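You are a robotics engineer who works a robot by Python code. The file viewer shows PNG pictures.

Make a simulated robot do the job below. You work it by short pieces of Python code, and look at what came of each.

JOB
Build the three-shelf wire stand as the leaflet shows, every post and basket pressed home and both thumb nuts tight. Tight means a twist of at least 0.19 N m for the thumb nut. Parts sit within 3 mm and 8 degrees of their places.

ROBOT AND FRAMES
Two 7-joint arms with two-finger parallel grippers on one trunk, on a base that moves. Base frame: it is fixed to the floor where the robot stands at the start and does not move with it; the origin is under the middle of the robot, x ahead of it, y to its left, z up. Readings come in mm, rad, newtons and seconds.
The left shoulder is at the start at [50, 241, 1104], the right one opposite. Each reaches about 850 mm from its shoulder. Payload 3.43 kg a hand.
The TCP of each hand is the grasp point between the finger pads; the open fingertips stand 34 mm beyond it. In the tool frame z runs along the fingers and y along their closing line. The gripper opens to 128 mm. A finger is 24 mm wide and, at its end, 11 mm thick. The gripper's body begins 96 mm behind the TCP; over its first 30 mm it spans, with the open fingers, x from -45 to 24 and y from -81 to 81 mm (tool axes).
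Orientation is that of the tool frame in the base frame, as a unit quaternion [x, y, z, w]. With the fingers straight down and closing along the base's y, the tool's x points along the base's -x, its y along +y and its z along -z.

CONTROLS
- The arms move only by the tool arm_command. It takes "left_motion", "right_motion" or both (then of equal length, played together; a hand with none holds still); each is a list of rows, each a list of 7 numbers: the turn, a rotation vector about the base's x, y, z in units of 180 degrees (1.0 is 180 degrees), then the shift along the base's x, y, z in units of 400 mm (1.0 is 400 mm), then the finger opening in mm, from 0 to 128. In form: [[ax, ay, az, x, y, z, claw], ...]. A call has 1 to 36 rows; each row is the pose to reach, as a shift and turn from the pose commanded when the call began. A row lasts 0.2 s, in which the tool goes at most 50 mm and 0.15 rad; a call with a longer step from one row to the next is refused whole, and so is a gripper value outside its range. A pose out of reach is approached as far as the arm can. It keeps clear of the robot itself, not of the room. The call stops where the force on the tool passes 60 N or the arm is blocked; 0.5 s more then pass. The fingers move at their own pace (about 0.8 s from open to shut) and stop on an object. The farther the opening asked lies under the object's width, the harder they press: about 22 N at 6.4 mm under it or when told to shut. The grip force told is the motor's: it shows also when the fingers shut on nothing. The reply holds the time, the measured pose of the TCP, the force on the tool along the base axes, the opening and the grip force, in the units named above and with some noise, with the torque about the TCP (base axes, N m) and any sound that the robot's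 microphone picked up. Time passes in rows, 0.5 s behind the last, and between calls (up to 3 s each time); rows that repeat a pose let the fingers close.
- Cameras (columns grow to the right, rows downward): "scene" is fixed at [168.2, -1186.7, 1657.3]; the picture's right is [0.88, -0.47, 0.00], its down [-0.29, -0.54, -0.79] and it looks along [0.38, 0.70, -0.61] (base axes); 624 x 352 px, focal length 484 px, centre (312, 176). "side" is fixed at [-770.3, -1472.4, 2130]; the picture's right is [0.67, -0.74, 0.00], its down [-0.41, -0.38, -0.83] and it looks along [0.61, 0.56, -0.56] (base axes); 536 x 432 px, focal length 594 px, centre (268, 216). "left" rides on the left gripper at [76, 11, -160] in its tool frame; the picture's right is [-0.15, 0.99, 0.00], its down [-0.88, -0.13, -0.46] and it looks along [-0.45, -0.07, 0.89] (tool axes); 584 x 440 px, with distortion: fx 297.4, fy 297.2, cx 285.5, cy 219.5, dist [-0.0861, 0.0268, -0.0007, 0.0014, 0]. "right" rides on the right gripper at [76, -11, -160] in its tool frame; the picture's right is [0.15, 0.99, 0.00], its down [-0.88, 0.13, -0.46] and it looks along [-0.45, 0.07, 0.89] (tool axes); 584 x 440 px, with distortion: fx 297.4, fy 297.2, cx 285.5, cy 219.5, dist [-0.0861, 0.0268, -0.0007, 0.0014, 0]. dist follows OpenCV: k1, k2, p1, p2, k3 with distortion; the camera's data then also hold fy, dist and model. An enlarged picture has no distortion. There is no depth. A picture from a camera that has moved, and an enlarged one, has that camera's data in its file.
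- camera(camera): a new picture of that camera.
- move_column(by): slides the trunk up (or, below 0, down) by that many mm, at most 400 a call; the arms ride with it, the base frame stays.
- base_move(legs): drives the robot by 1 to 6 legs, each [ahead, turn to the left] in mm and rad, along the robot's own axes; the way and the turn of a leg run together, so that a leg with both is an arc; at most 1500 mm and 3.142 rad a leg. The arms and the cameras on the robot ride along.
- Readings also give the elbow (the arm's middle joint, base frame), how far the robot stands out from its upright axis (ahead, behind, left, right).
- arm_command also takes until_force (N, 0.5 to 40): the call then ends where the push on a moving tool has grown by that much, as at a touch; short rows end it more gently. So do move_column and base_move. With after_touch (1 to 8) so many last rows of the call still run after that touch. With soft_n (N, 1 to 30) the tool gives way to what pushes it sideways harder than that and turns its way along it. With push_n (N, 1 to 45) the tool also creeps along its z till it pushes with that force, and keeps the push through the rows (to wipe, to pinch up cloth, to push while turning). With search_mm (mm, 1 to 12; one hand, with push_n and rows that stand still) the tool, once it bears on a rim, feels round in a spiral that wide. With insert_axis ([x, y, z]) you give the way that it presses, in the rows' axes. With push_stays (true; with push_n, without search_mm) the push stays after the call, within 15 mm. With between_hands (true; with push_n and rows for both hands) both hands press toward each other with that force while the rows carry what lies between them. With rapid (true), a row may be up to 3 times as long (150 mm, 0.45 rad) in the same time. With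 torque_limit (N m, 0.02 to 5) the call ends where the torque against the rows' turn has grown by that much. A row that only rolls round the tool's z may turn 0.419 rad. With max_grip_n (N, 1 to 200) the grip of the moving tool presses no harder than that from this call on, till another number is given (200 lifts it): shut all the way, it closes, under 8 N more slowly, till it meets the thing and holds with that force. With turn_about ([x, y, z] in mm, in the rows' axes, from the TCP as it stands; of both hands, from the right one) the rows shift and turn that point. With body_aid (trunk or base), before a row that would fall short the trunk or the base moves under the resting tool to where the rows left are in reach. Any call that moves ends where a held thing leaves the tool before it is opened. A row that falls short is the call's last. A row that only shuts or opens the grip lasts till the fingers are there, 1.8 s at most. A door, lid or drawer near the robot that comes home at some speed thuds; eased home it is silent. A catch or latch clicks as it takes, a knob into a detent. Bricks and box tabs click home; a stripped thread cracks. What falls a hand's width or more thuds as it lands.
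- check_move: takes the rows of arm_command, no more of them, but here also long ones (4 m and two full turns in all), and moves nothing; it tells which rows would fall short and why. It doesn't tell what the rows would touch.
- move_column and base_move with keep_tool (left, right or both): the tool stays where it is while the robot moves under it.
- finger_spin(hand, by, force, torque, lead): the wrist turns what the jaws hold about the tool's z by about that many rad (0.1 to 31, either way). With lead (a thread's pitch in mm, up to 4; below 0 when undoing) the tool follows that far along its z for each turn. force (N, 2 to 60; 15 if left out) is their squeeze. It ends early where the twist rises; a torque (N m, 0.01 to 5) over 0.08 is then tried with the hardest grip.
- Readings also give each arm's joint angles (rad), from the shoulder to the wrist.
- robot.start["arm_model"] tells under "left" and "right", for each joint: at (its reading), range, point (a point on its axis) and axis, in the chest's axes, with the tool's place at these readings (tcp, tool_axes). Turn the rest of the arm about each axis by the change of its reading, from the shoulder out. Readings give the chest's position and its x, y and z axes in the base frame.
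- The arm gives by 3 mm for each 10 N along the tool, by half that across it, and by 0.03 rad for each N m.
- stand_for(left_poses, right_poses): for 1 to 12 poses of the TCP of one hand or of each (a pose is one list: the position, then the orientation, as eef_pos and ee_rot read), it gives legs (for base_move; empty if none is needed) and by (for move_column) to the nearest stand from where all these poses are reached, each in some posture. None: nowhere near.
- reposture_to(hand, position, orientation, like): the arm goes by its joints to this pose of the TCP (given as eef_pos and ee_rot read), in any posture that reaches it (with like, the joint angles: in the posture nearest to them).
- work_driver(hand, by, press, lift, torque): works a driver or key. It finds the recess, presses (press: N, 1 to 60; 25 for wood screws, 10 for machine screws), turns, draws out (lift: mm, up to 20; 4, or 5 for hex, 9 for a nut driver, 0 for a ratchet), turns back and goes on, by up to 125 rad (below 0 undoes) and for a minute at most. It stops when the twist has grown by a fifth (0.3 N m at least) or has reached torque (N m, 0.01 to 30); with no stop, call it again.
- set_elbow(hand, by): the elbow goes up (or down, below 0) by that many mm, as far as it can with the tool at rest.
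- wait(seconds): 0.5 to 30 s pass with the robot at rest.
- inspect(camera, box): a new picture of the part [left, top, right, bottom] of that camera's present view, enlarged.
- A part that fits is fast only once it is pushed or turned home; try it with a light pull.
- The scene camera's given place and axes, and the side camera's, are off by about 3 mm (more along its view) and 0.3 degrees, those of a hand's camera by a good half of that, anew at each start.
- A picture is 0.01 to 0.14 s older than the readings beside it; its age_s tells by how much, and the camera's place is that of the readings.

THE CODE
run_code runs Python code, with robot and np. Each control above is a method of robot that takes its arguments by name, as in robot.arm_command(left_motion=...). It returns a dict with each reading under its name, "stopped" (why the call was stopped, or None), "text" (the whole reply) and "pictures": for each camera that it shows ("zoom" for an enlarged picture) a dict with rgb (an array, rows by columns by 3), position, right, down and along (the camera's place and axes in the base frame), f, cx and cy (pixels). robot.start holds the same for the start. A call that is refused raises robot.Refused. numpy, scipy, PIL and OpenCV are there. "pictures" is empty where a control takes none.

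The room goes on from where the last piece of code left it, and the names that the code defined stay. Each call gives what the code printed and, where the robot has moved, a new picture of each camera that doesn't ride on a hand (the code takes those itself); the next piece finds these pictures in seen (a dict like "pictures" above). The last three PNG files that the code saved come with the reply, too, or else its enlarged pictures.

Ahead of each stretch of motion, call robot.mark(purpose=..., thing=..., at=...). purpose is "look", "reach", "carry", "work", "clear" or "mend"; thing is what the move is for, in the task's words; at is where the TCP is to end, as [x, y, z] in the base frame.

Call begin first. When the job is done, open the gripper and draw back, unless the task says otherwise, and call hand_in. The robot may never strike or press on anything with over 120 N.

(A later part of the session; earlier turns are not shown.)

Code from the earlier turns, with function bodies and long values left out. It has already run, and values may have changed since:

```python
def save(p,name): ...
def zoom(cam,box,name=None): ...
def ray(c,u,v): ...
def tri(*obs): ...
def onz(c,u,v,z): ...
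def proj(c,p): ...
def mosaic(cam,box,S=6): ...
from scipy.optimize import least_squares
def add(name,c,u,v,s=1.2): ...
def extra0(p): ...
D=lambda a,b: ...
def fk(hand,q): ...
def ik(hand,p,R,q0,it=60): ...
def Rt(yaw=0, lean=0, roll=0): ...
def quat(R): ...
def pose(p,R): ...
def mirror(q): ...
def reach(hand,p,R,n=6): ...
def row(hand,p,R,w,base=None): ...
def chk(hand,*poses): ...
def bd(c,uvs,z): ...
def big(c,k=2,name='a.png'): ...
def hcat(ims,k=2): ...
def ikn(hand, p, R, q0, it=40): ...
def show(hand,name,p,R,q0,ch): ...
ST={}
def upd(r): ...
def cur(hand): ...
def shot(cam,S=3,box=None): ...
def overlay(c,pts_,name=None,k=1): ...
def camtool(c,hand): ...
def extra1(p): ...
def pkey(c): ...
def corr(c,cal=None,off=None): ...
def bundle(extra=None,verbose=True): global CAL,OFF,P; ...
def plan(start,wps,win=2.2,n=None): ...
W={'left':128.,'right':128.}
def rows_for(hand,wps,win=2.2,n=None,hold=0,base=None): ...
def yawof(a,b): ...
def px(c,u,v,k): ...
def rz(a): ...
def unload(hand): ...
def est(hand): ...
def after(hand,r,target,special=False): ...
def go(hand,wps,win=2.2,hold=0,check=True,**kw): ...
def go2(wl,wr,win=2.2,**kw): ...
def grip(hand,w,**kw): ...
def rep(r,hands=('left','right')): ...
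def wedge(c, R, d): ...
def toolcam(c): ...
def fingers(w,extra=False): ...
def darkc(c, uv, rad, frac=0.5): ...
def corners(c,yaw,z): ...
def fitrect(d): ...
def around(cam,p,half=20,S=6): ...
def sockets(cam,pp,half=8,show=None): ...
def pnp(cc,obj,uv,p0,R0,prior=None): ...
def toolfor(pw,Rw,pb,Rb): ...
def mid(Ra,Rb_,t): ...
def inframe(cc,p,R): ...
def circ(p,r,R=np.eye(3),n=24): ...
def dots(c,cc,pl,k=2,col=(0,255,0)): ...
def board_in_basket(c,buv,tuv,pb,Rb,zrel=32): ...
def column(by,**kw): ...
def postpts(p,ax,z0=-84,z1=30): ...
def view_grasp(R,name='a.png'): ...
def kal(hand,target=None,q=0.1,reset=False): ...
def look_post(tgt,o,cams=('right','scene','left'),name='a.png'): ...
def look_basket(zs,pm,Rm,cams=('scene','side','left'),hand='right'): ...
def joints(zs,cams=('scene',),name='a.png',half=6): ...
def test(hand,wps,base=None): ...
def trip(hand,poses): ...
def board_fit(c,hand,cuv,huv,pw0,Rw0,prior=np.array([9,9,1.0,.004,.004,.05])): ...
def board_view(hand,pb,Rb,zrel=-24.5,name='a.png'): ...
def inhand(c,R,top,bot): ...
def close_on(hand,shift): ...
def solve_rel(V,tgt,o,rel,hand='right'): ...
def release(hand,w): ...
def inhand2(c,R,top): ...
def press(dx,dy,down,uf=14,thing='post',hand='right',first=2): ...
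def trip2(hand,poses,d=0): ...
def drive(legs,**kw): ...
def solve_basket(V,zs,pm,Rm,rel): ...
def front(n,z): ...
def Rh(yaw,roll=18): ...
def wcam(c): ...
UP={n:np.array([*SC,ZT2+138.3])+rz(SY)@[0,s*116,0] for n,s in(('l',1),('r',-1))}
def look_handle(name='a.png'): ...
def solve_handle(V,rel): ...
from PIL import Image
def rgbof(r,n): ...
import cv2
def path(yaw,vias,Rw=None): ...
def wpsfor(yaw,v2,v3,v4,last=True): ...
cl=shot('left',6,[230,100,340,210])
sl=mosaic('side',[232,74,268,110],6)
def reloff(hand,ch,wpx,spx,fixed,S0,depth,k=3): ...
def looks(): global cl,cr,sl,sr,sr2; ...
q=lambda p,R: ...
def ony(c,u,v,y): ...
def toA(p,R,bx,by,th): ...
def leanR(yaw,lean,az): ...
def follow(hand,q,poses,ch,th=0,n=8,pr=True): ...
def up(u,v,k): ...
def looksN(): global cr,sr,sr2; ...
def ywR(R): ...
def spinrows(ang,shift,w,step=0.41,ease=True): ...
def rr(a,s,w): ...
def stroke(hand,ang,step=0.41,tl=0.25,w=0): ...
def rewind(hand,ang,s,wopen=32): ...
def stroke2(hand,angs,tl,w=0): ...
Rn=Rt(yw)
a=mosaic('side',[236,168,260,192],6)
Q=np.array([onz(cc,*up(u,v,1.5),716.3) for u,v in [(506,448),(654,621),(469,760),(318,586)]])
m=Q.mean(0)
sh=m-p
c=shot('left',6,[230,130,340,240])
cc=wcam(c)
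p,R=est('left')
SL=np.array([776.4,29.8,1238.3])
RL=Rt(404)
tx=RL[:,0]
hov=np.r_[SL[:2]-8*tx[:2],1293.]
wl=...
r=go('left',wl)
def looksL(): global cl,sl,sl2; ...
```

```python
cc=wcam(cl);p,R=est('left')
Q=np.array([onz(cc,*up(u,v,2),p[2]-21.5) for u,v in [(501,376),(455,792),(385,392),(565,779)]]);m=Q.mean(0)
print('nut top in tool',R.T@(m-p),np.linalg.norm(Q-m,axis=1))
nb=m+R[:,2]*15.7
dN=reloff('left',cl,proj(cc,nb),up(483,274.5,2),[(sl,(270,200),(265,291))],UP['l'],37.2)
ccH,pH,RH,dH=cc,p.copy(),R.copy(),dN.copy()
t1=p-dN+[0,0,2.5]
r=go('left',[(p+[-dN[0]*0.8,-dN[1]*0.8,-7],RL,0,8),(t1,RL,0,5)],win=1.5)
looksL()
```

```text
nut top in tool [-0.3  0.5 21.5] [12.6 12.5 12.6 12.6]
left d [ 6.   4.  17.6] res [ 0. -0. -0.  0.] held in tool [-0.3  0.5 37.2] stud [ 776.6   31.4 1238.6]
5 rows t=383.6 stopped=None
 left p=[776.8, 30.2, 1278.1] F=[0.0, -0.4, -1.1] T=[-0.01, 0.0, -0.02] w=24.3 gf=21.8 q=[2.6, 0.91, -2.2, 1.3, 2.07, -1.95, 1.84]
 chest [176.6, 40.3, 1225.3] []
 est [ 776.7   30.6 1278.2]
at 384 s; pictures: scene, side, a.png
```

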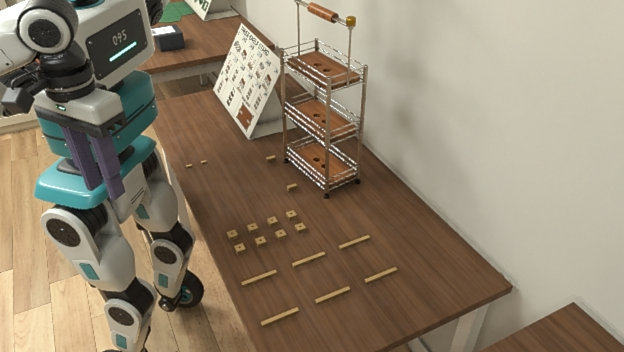

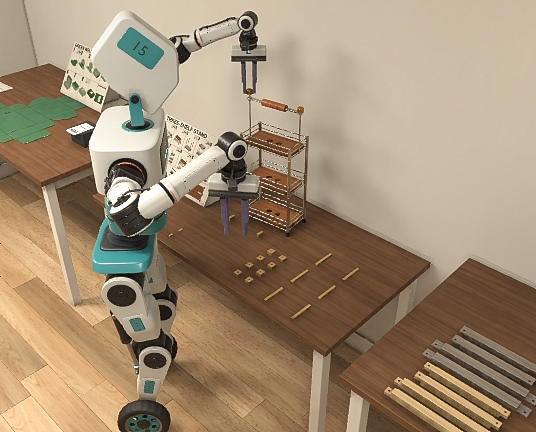

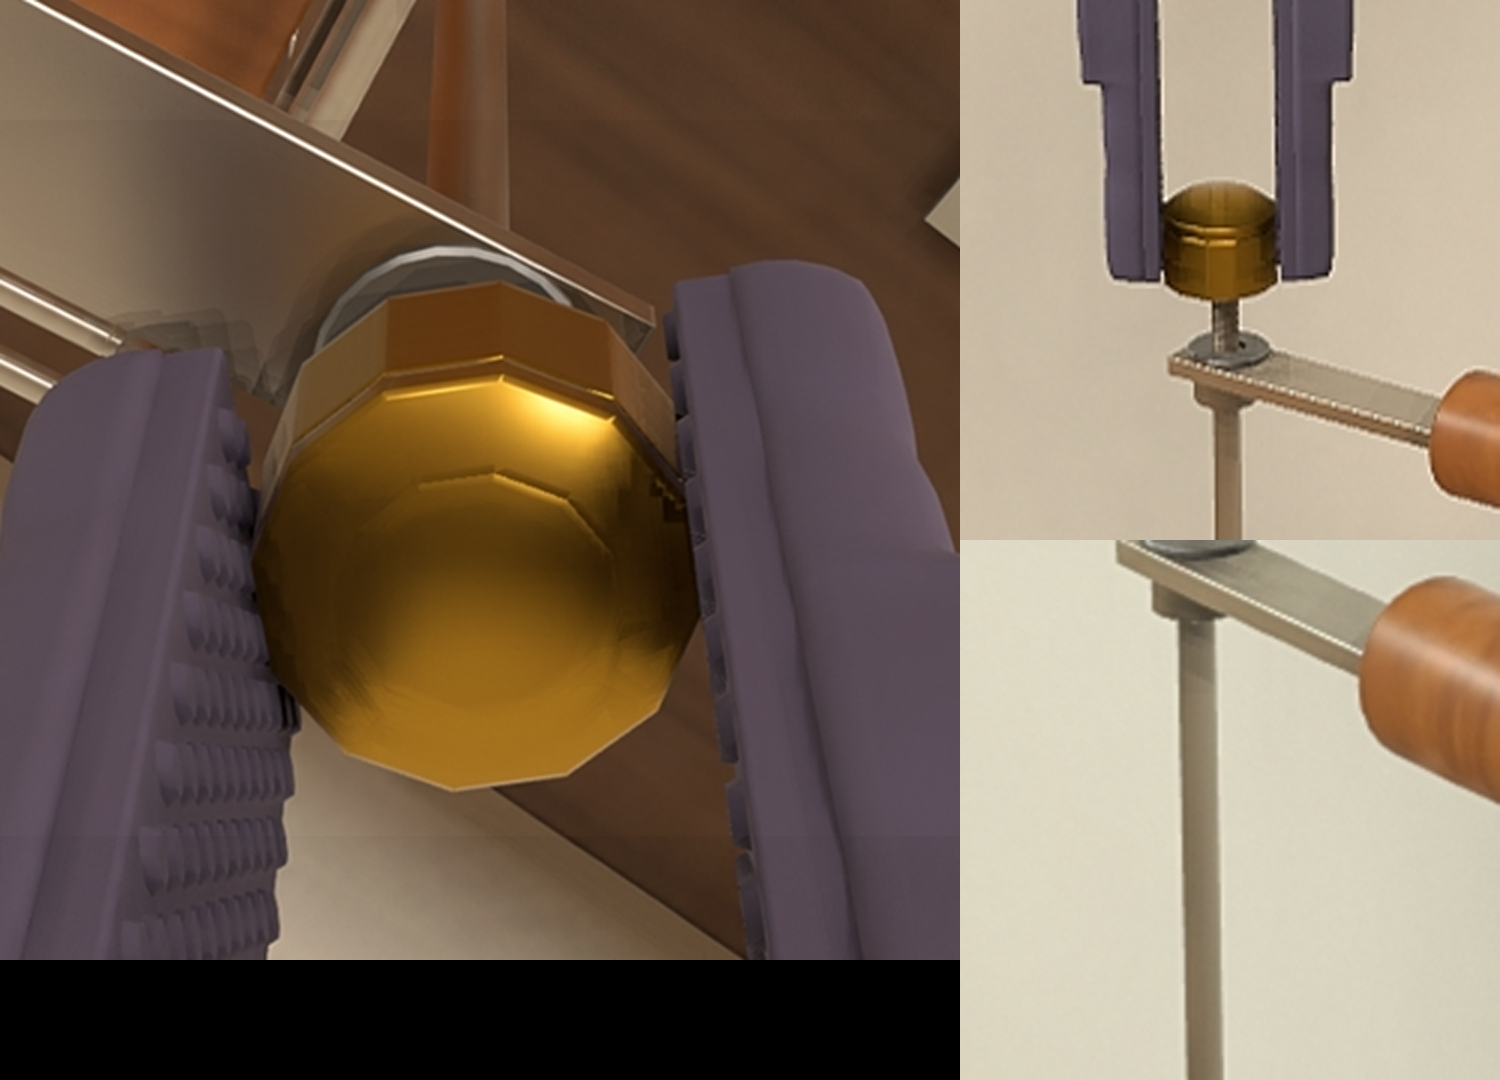

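```python
p,R=est('left');cc=wcam(cl)
ztip=pH[2]-37.2-dH[2]
e0=onz(ccH,*up(667,155,2),ztip-15.2);s0=onz(ccH,*up(483,274.5,2),ztip)
cf=corr(sl)
def res(d):
    nbw=p+R@np.array([-0.3,0.5,37.2]);S=nbw-d
    o=list((np.array(proj(cc,S+e0-s0))-np.array(up(655,323,2)))/8)
    o+=list(((np.array(proj(cf,UP['l']+d))-np.array(proj(cf,UP['l'])))-(np.array([260,278.])-[265,291])/3)/2)
    return o
s=least_squares(res,[0,0,2.]);dN=s.x;print(dN,s.fun)
```

```text
[-0.   1.3  2.6] [-0.1  0.   0.1 -0. ]
at 384 s; pictures: none, as the robot has not moved
```

```python
q1=p+[-dN[0],-dN[1],-1.0]
robot.mark(purpose='carry',thing='thumb nut',at=(q1+[0,0,-11]).tolist())
r=go('left',[(q1,RL,0,1.5),(q1+[0,0,-9],RL,0,2.2),(q1+[0,0,-12],RL,0,1.2)],win=1.0,until_force=6)
print([l for l in r['text'].split('\n') if 'heard' in l or 'allow' in l])
looksL()
```

```text
9 rows t=385.6 stopped=None
 left p=[776.7, 30.6, 1267.2] F=[1.5, 0.4, 4.2] T=[0.11, 0.07, 0.02] w=24.3 gf=22.5 q=[2.61, 0.92, -2.24, 1.33, 2.08, -1.92, 1.84]
 chest [177.4, 40.5, 1224.6] []
 est [ 776.7   29.7 1265.4]
["left joints allow a turn about the tool's z of: [4.887, -1.222]"]
at 386 s; pictures: scene, side, a.png
```

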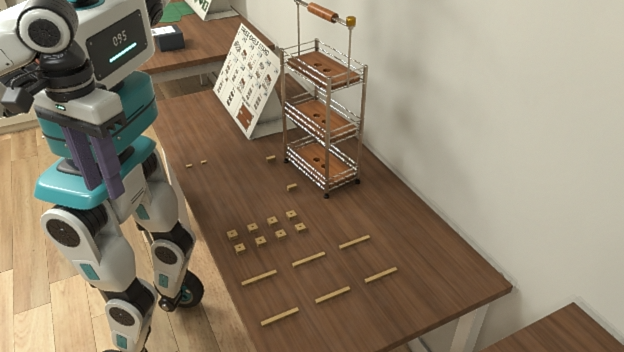

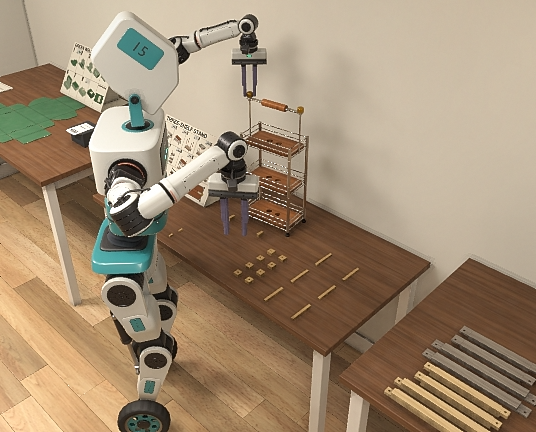

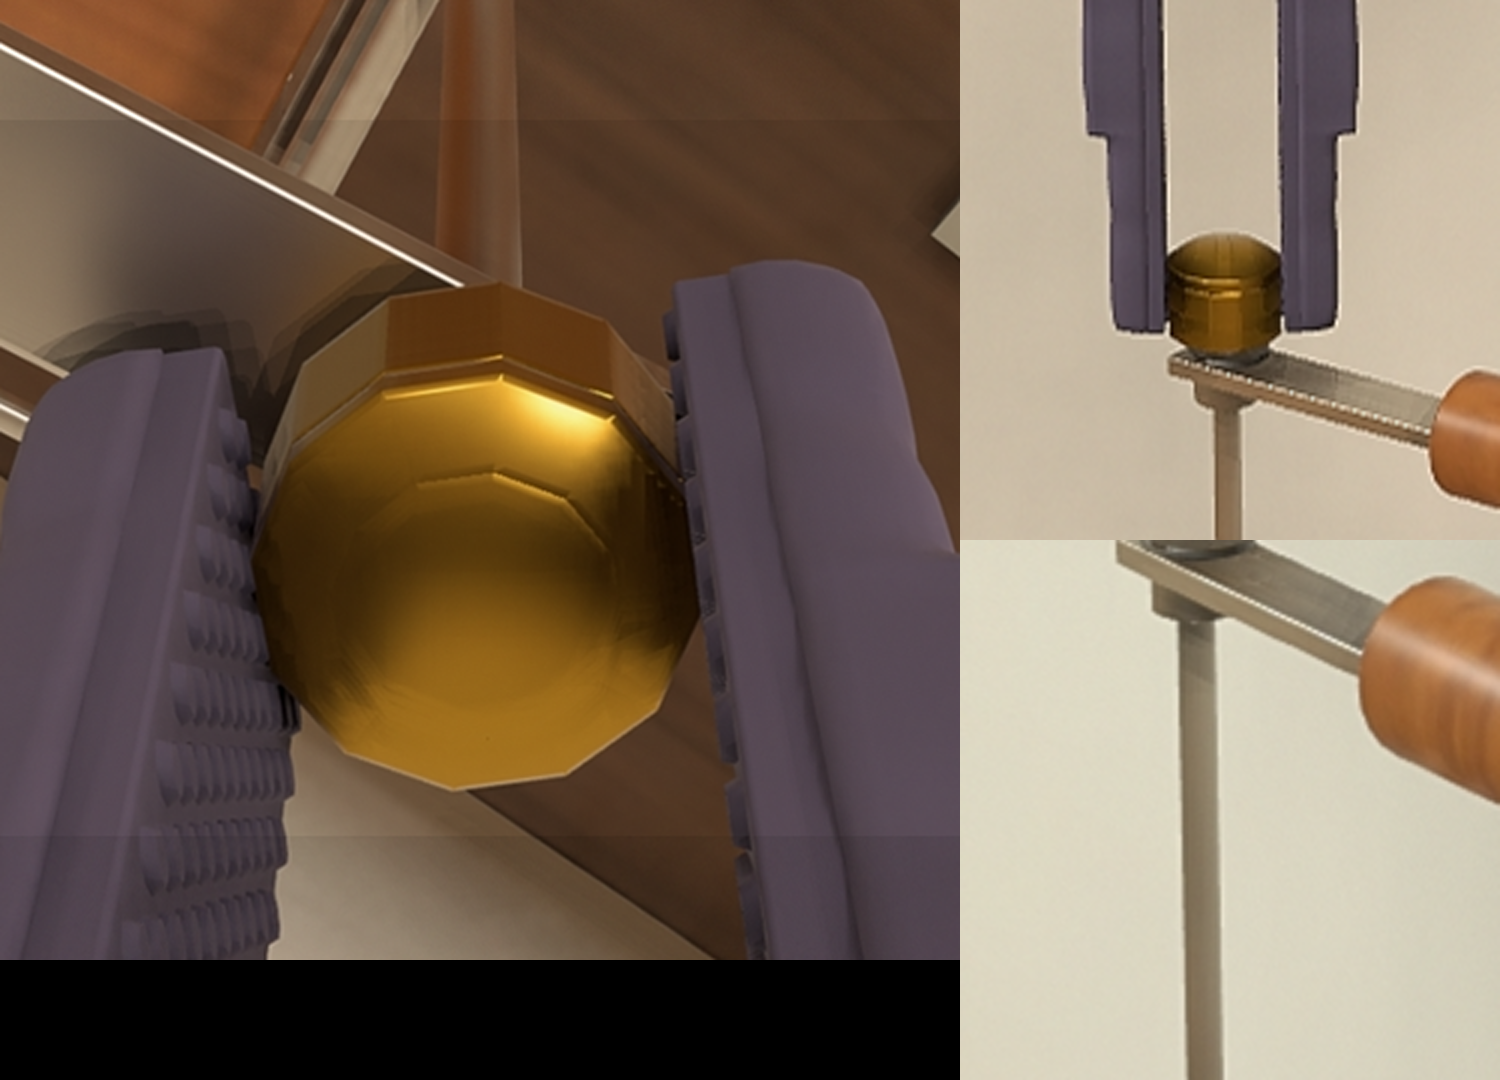

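```python
robot.mark(purpose='work',thing='thumb nut',at=[776.7,30,1262])
angs=list(np.cumsum([0.25]+[0.4]*10+[0.28,0.182]));print(angs[-1])
print(robot.check_move(left_motion=[rr(a,[0,0,0],0) for a in angs])['text'])
r=stroke2('left',angs,0.2)
print([l for l in r['text'].split('\n') if 'heard' in l or 'allow' in l])
looksL()
```

```text
4.712000000000001
every row is in reach
t=388.6 stopped=None
 left p=[776.1, 30.4, 1266.6] F=[1.4, 2.0, 3.3] T=[0.0, 0.02, 0.03] w=24.3 gf=22.1 q=[2.43, 0.98, -1.94, 1.34, 1.95, -2.02, -2.81]
 chest [177.8, 40.5, 1226.0] []
  yaw 133.7 []
["left joints allow a turn about the tool's z of: [0.175, -5.934]"]
at 389 s; pictures: scene, side, a.png
```

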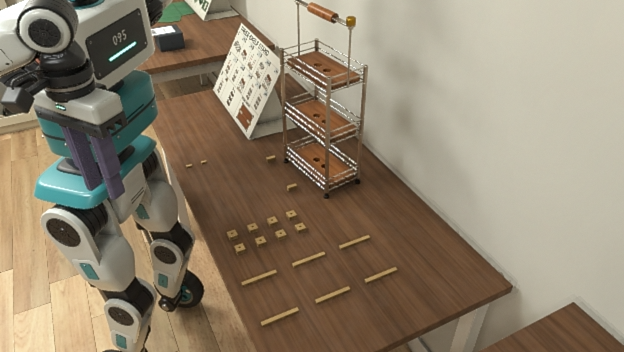

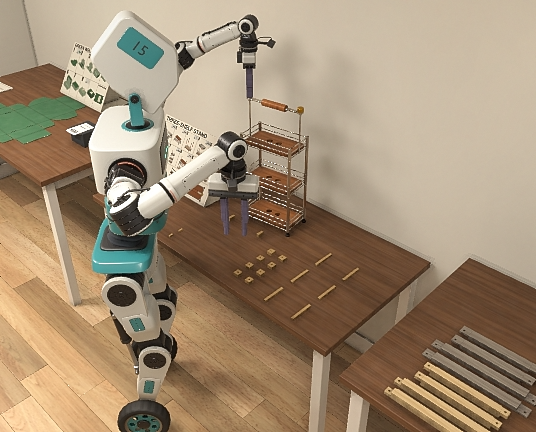

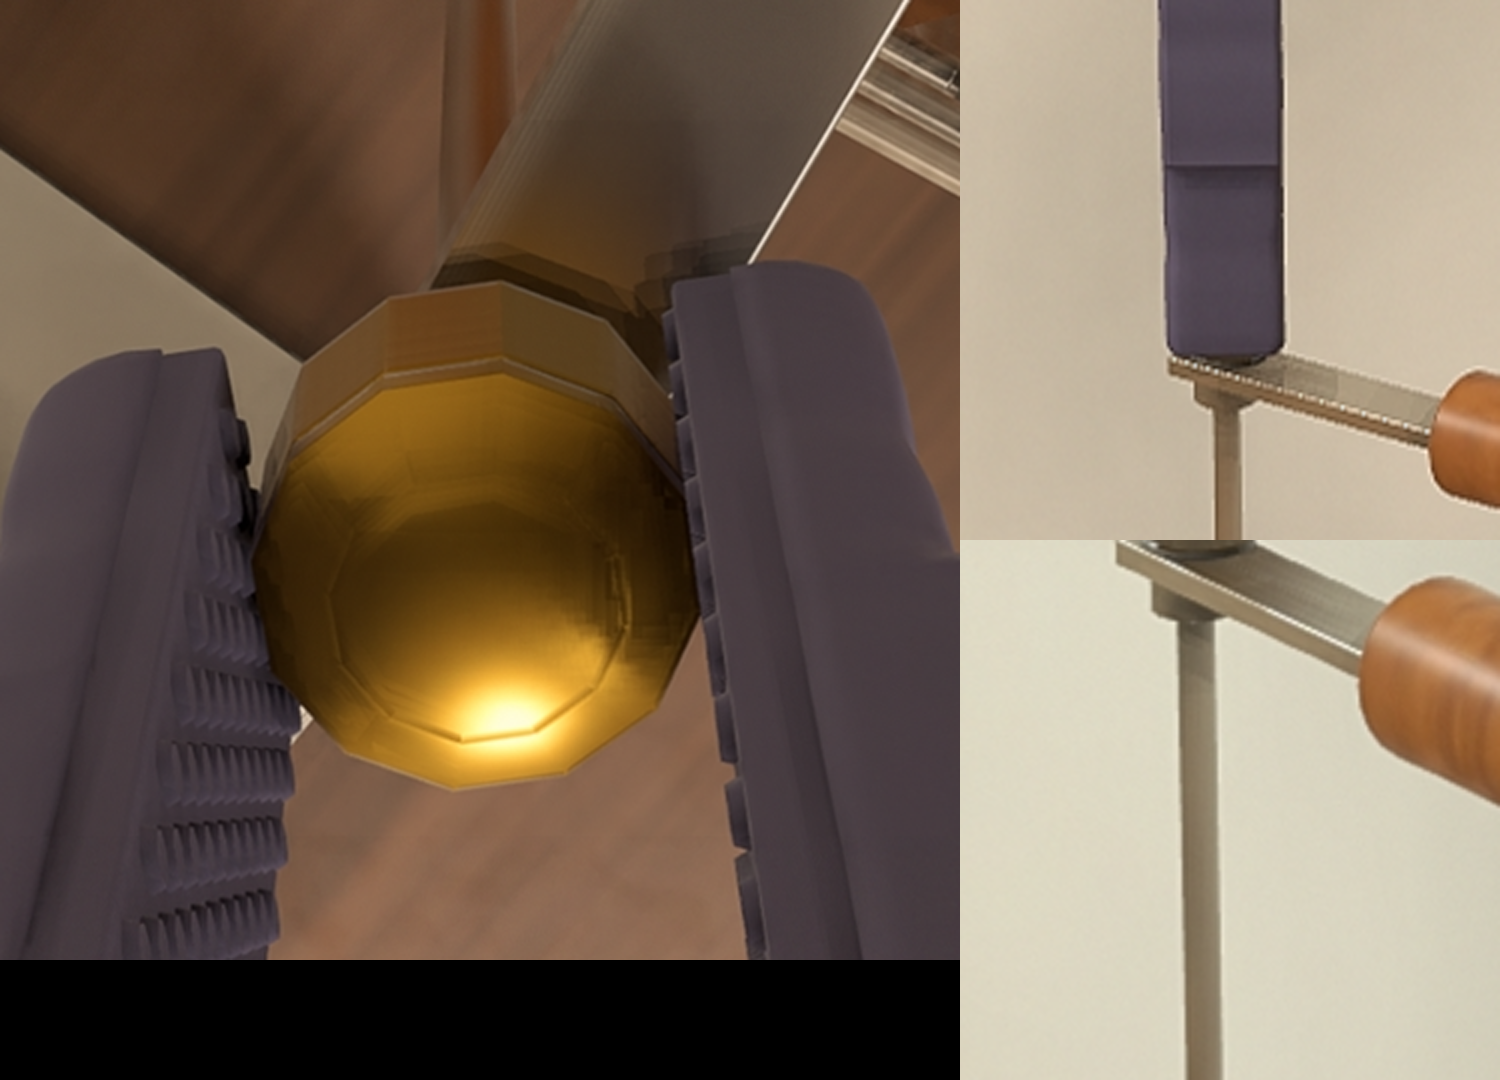

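```python
def heard(r): print('   ',[l for l in r['text'].split('\n') if 'heard' in l or 'short' in l])
r=rewind('left',5.76,[0.2,0.2,0]);heard(r)
looksL();S0=sl['rgb'].copy()
A300=list(np.cumsum([0.3]+[0.405]*11+[0.3,0.181]));print(A300[-1])
r=stroke2('left',A300,0.2);heard(r)
looksL()
Image.fromarray(np.hstack([cv2.resize(x,None,fx=4,fy=4,interpolation=cv2.INTER_CUBIC) for x in (S0,sl['rgb'])])).save('b.png')
```

```text
t=393.3 stopped=None
 left p=[776.7, 30.2, 1265.3] F=[-0.7, -0.2, 0.3] T=[-0.02, -0.03, -0.01] w=24.3 gf=21.9 q=[2.63, 0.9, -2.3, 1.33, 2.11, -1.89, 2.88]
 chest [177.7, 41.6, 1227.4] []
    []
5.2360000000000015
t=397.0 stopped=None
 left p=[775.8, 29.6, 1263.8] F=[0.1, 0.6, 0.9] T=[-0.01, -0.04, -0.04] w=24.3 gf=21.7 q=[2.48, 0.97, -2.02, 1.34, 1.98, -1.99, -2.3]
 chest [177.6, 41.6, 1227.1] []
  yaw 163.9 []
    []
at 397 s; pictures: scene, side, a.png, b.png
```

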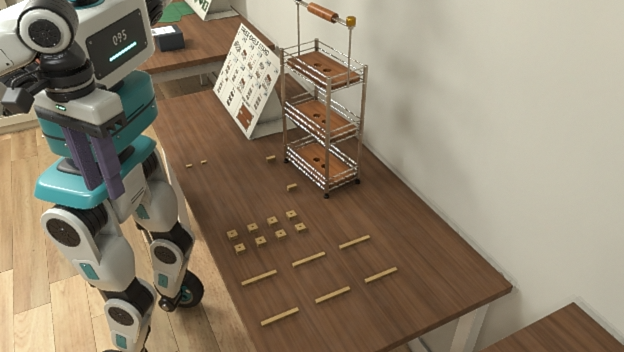

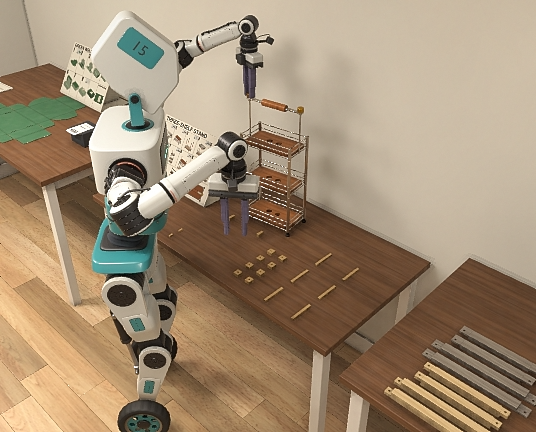

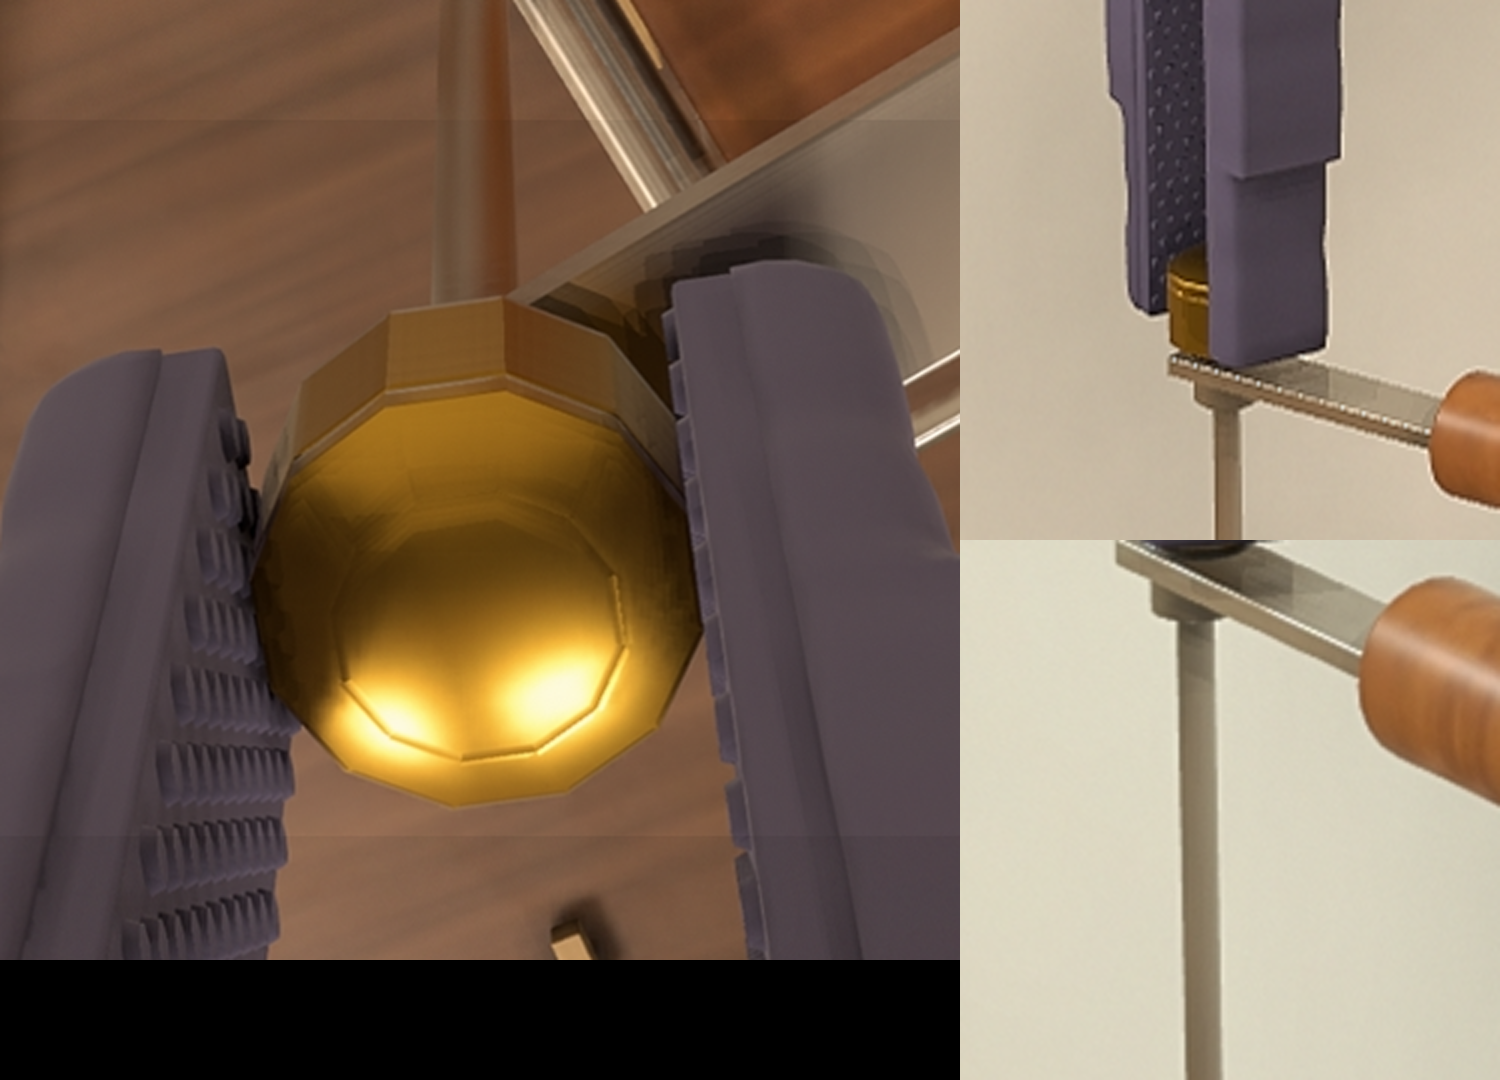

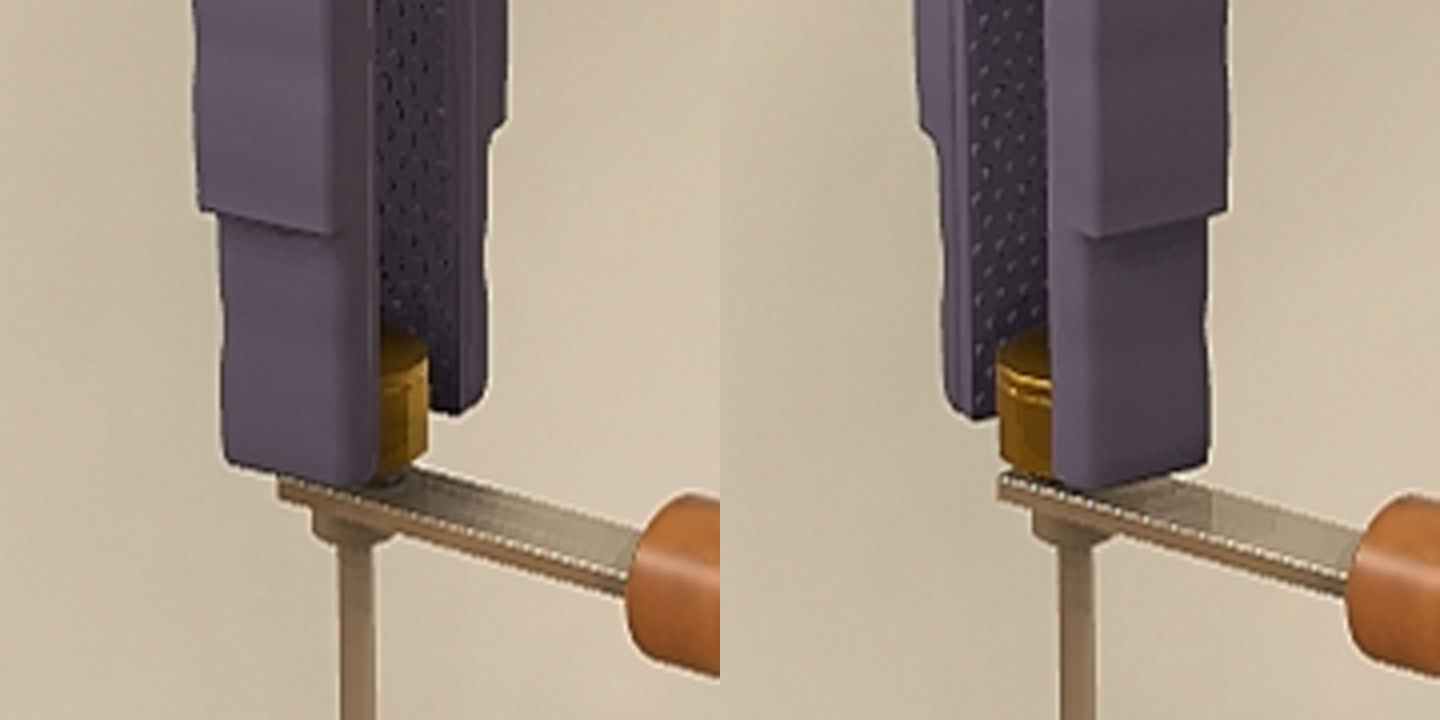

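```python
for k in range(2):
    r=rewind('left',5.236,[0,0,-0.7]);heard(r)
    r=stroke2('left',A300,0.2);heard(r)
    if r['stopped'] or 'heard' in r['text']: break
looksL()
```

```text
t=402.1 stopped=None
 left p=[774.7, 30.6, 1266.1] F=[2.2, 1.1, 3.0] T=[0.01, 0.08, -0.03] w=24.3 gf=22.5 q=[2.63, 0.91, -2.29, 1.34, 2.1, -1.89, 2.88]
 chest [177.3, 41.6, 1227.2] []
    []
t=405.3 stopped=None
 left p=[776.6, 30.2, 1263.2] F=[0.3, 0.5, -0.5] T=[-0.02, 0.0, 0.04] w=24.3 gf=21.8 q=[2.48, 0.97, -2.03, 1.34, 1.98, -1.99, -2.3]
 chest [177.2, 41.5, 1227.5] []
  yaw 163.7 []
    []
t=409.8 stopped=None
 left p=[776.9, 28.7, 1263.8] F=[-1.0, -0.2, 0.2] T=[0.04, -0.01, -0.01] w=24.3 gf=22.1 q=[2.63, 0.91, -2.29, 1.34, 2.1, -1.89, 2.88]
 chest [177.2, 41.4, 1227.4] []
    []
t=413.2 stopped=None
 left p=[776.1, 30.1, 1262.7] F=[2.1, 1.2, -0.1] T=[-0.04, 0.03, 0.02] w=24.3 gf=21.7 q=[2.45, 0.98, -1.98, 1.35, 1.96, -2.0, -2.29]
 chest [177.5, 41.5, 1227.5] []
  yaw 163.9 []
    []
at 413 s; pictures: scene, side, a.png
```

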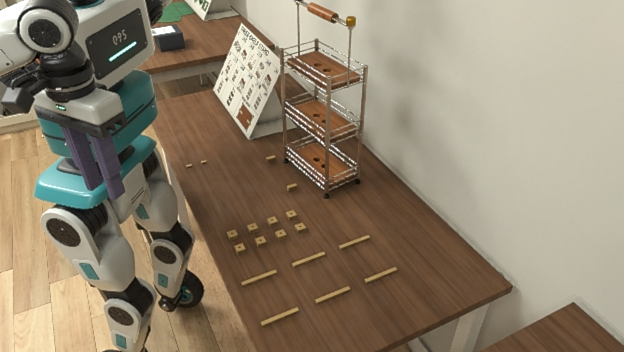

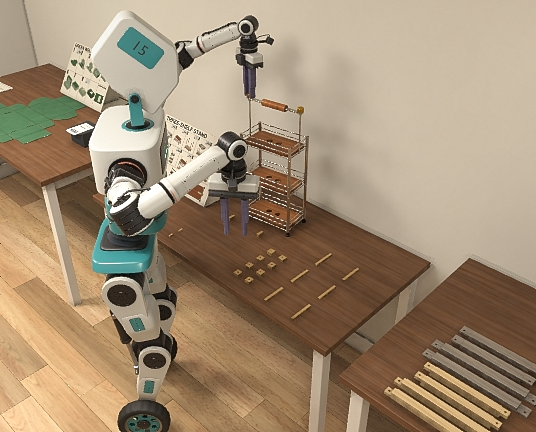

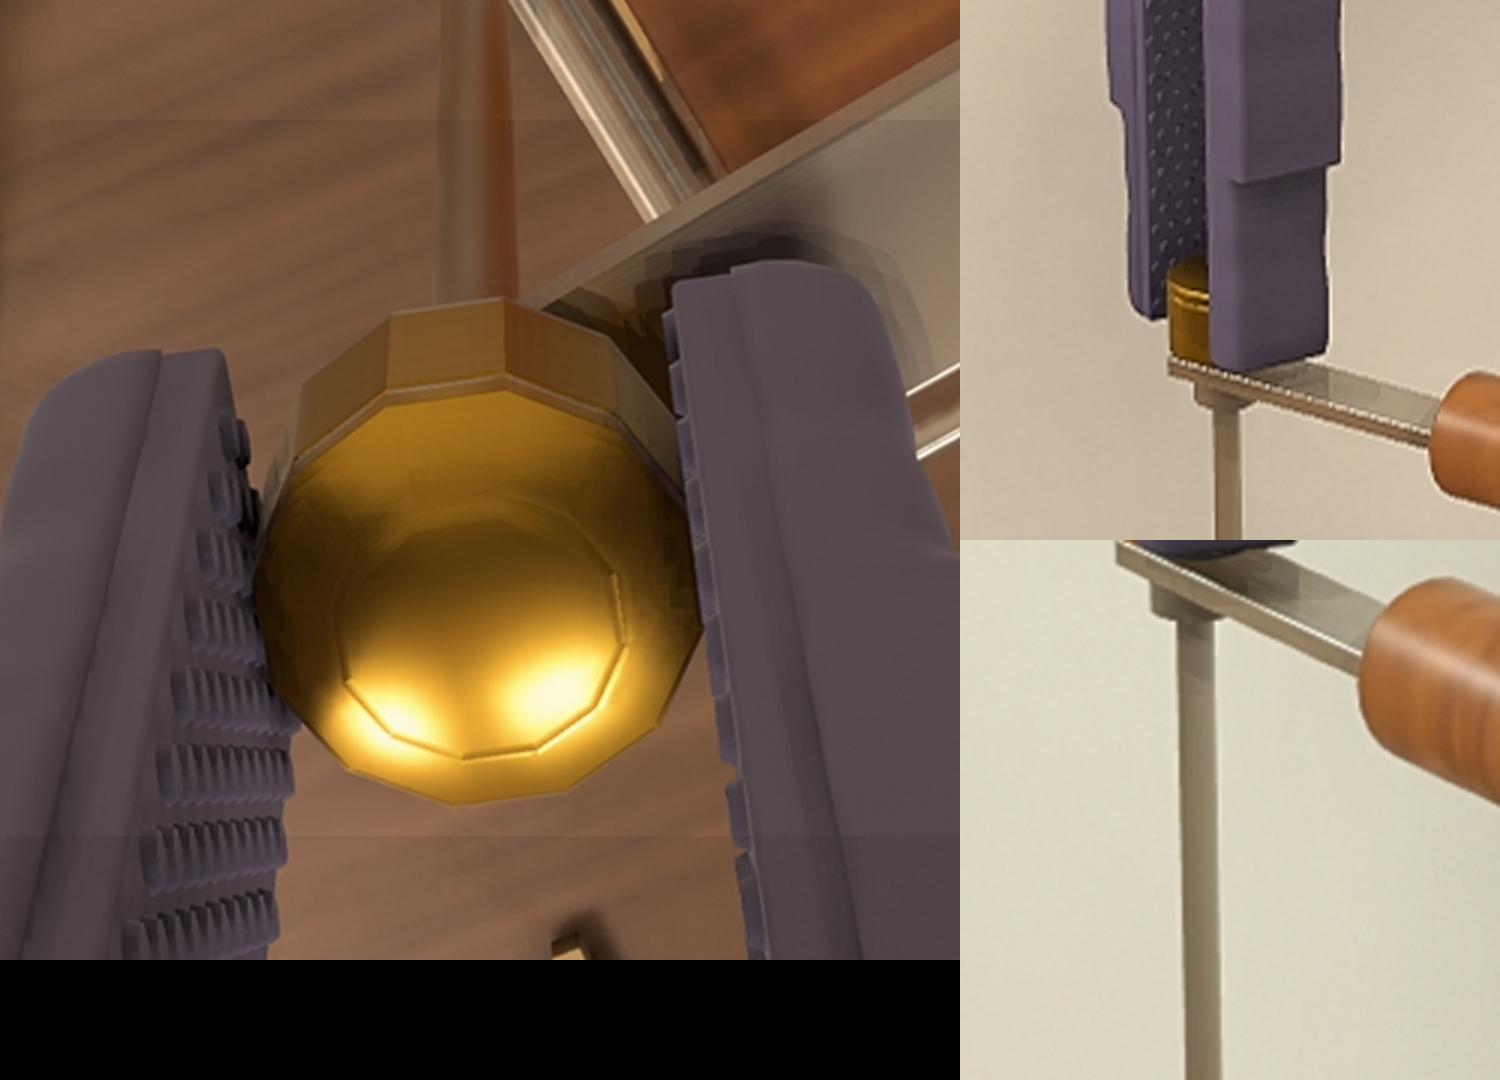

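```python
r=rewind('left',5.236,[0.15,0.1,-0.4]);heard(r)
r=stroke2('left',A300,0.2);heard(r)
if not r['stopped'] and 'heard' not in r['text']:
    r=rewind('left',5.236,[0,0,0]);heard(r)
    angs=list(np.cumsum([0.3,0.35,0.35,0.3,0.25,0.2]+[0.145]*24));print(angs[-1])
    r=stroke2('left',angs,0.22);heard(r)
print(r['left_torque'],ST.get("left joints allow a turn about the tool's z of"))
looksL()
```

```text
t=417.6 stopped=None
 left p=[776.6, 30.3, 1263.9] F=[-0.4, -0.1, 0.0] T=[0.02, -0.01, -0.02] w=24.3 gf=21.8 q=[2.63, 0.91, -2.29, 1.35, 2.09, -1.89, 2.89]
 chest [176.9, 41.8, 1227.2] []
    []
t=420.8 stopped=stopped in row 13 (left hand): the torque grew by the amount asked; the commanded pose is now the measured one
 left p=[775.7, 30.2, 1262.4] F=[-0.3, 0.9, -0.3] T=[0.02, 0.0, -0.14] w=24.3 gf=22.0 q=[2.47, 0.97, -2.01, 1.35, 1.97, -1.99, -1.8]
 chest [177.2, 41.9, 1226.9] ['stopped in row 13 (left hand): the torque grew by the amount asked; the commanded pose is now the measured one']
  yaw -167.5 ['stopped in row 13 (left hand): the torque grew by the amount asked; the commanded pose is now the measured one']
    []
[0.02, 0.0, -0.14] [1.222, -4.887]
at 421 s; pictures: scene, side, a.png
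```

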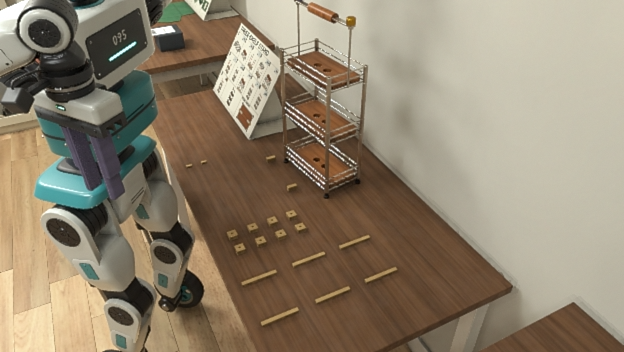

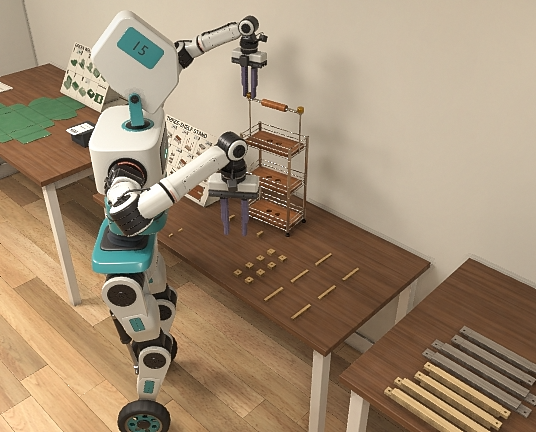

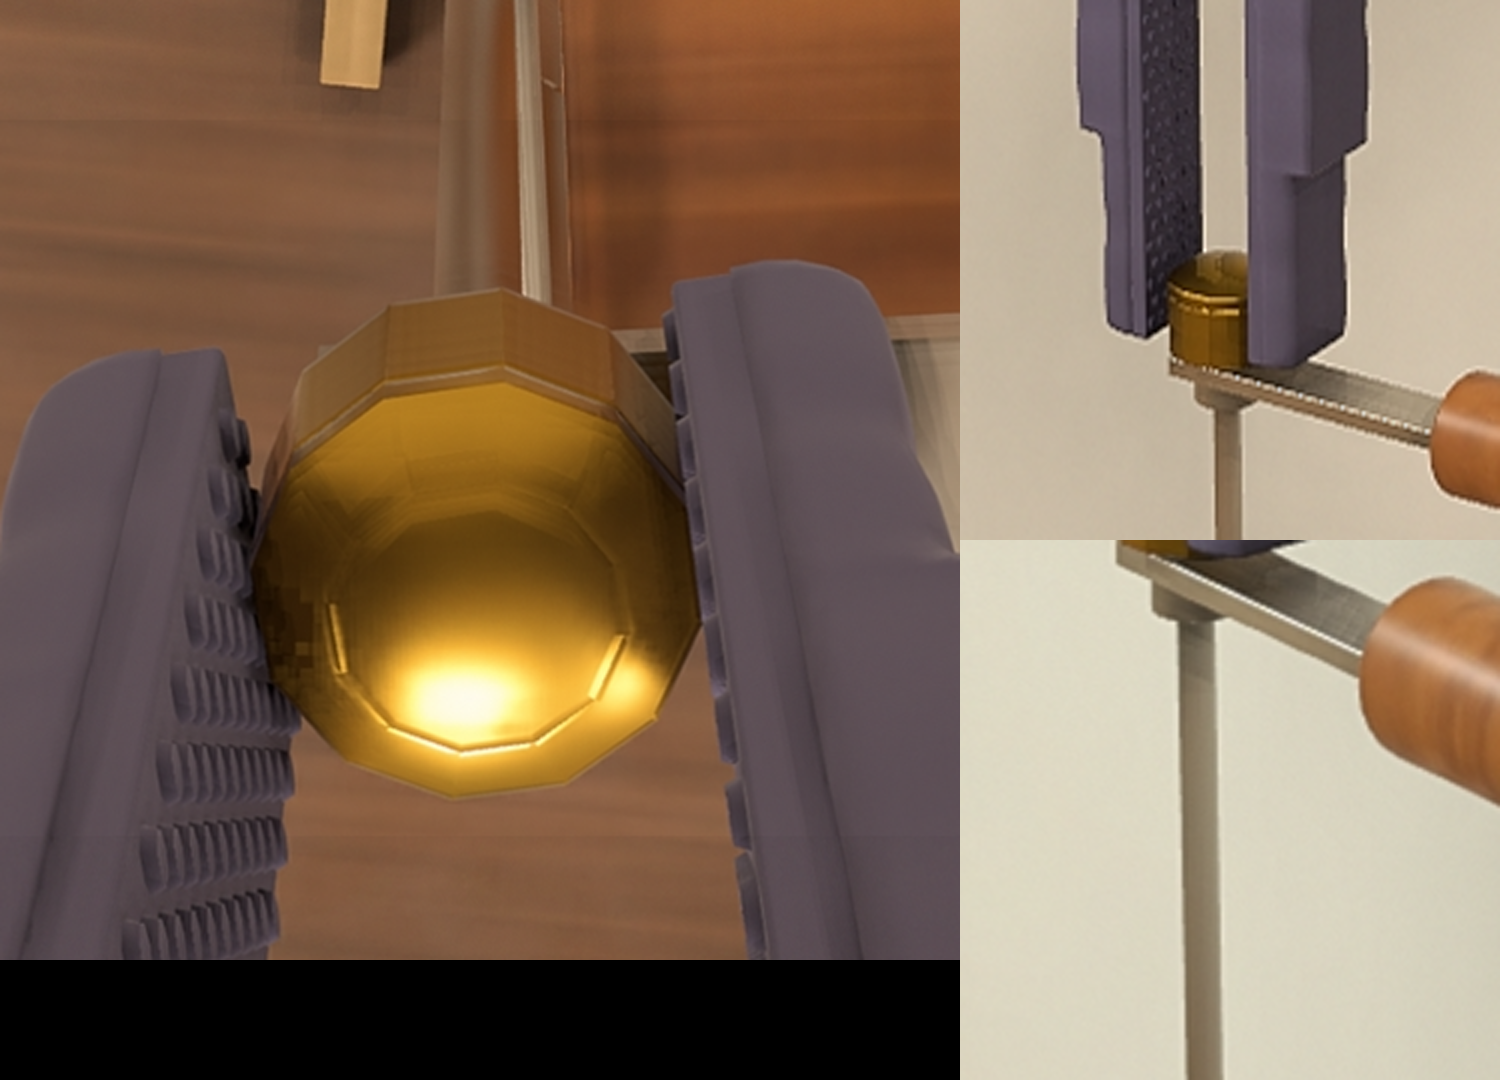

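```python
B0=cl['rgb'].copy()
r=robot.arm_command(left_motion=[rr(0.17,[0,0,0],0)]);rep(r,('left',));heard(r)
print('torque',r['left_torque'],ywR(cur('left')[1]))
looksL()
Image.fromarray(np.hstack([cv2.resize(x,None,fx=2,fy=2,interpolation=cv2.INTER_CUBIC) for x in (B0,cl['rgb'])])).save('b.png')
```

```text
t=421.3 stopped=None
 left p=[775.9, 30.3, 1262.4] F=[-0.4, -0.8, 0.2] T=[0.04, -0.01, 0.26] w=24.3 gf=21.9 q=[2.45, 0.98, -1.98, 1.35, 1.96, -2.0, -1.95]
 chest [177.2, 41.9, 1226.9] []
    []
torque [0.04, -0.01, 0.26] -176.33041419781853
at 421 s; pictures: scene, side, a.png, b.png
```

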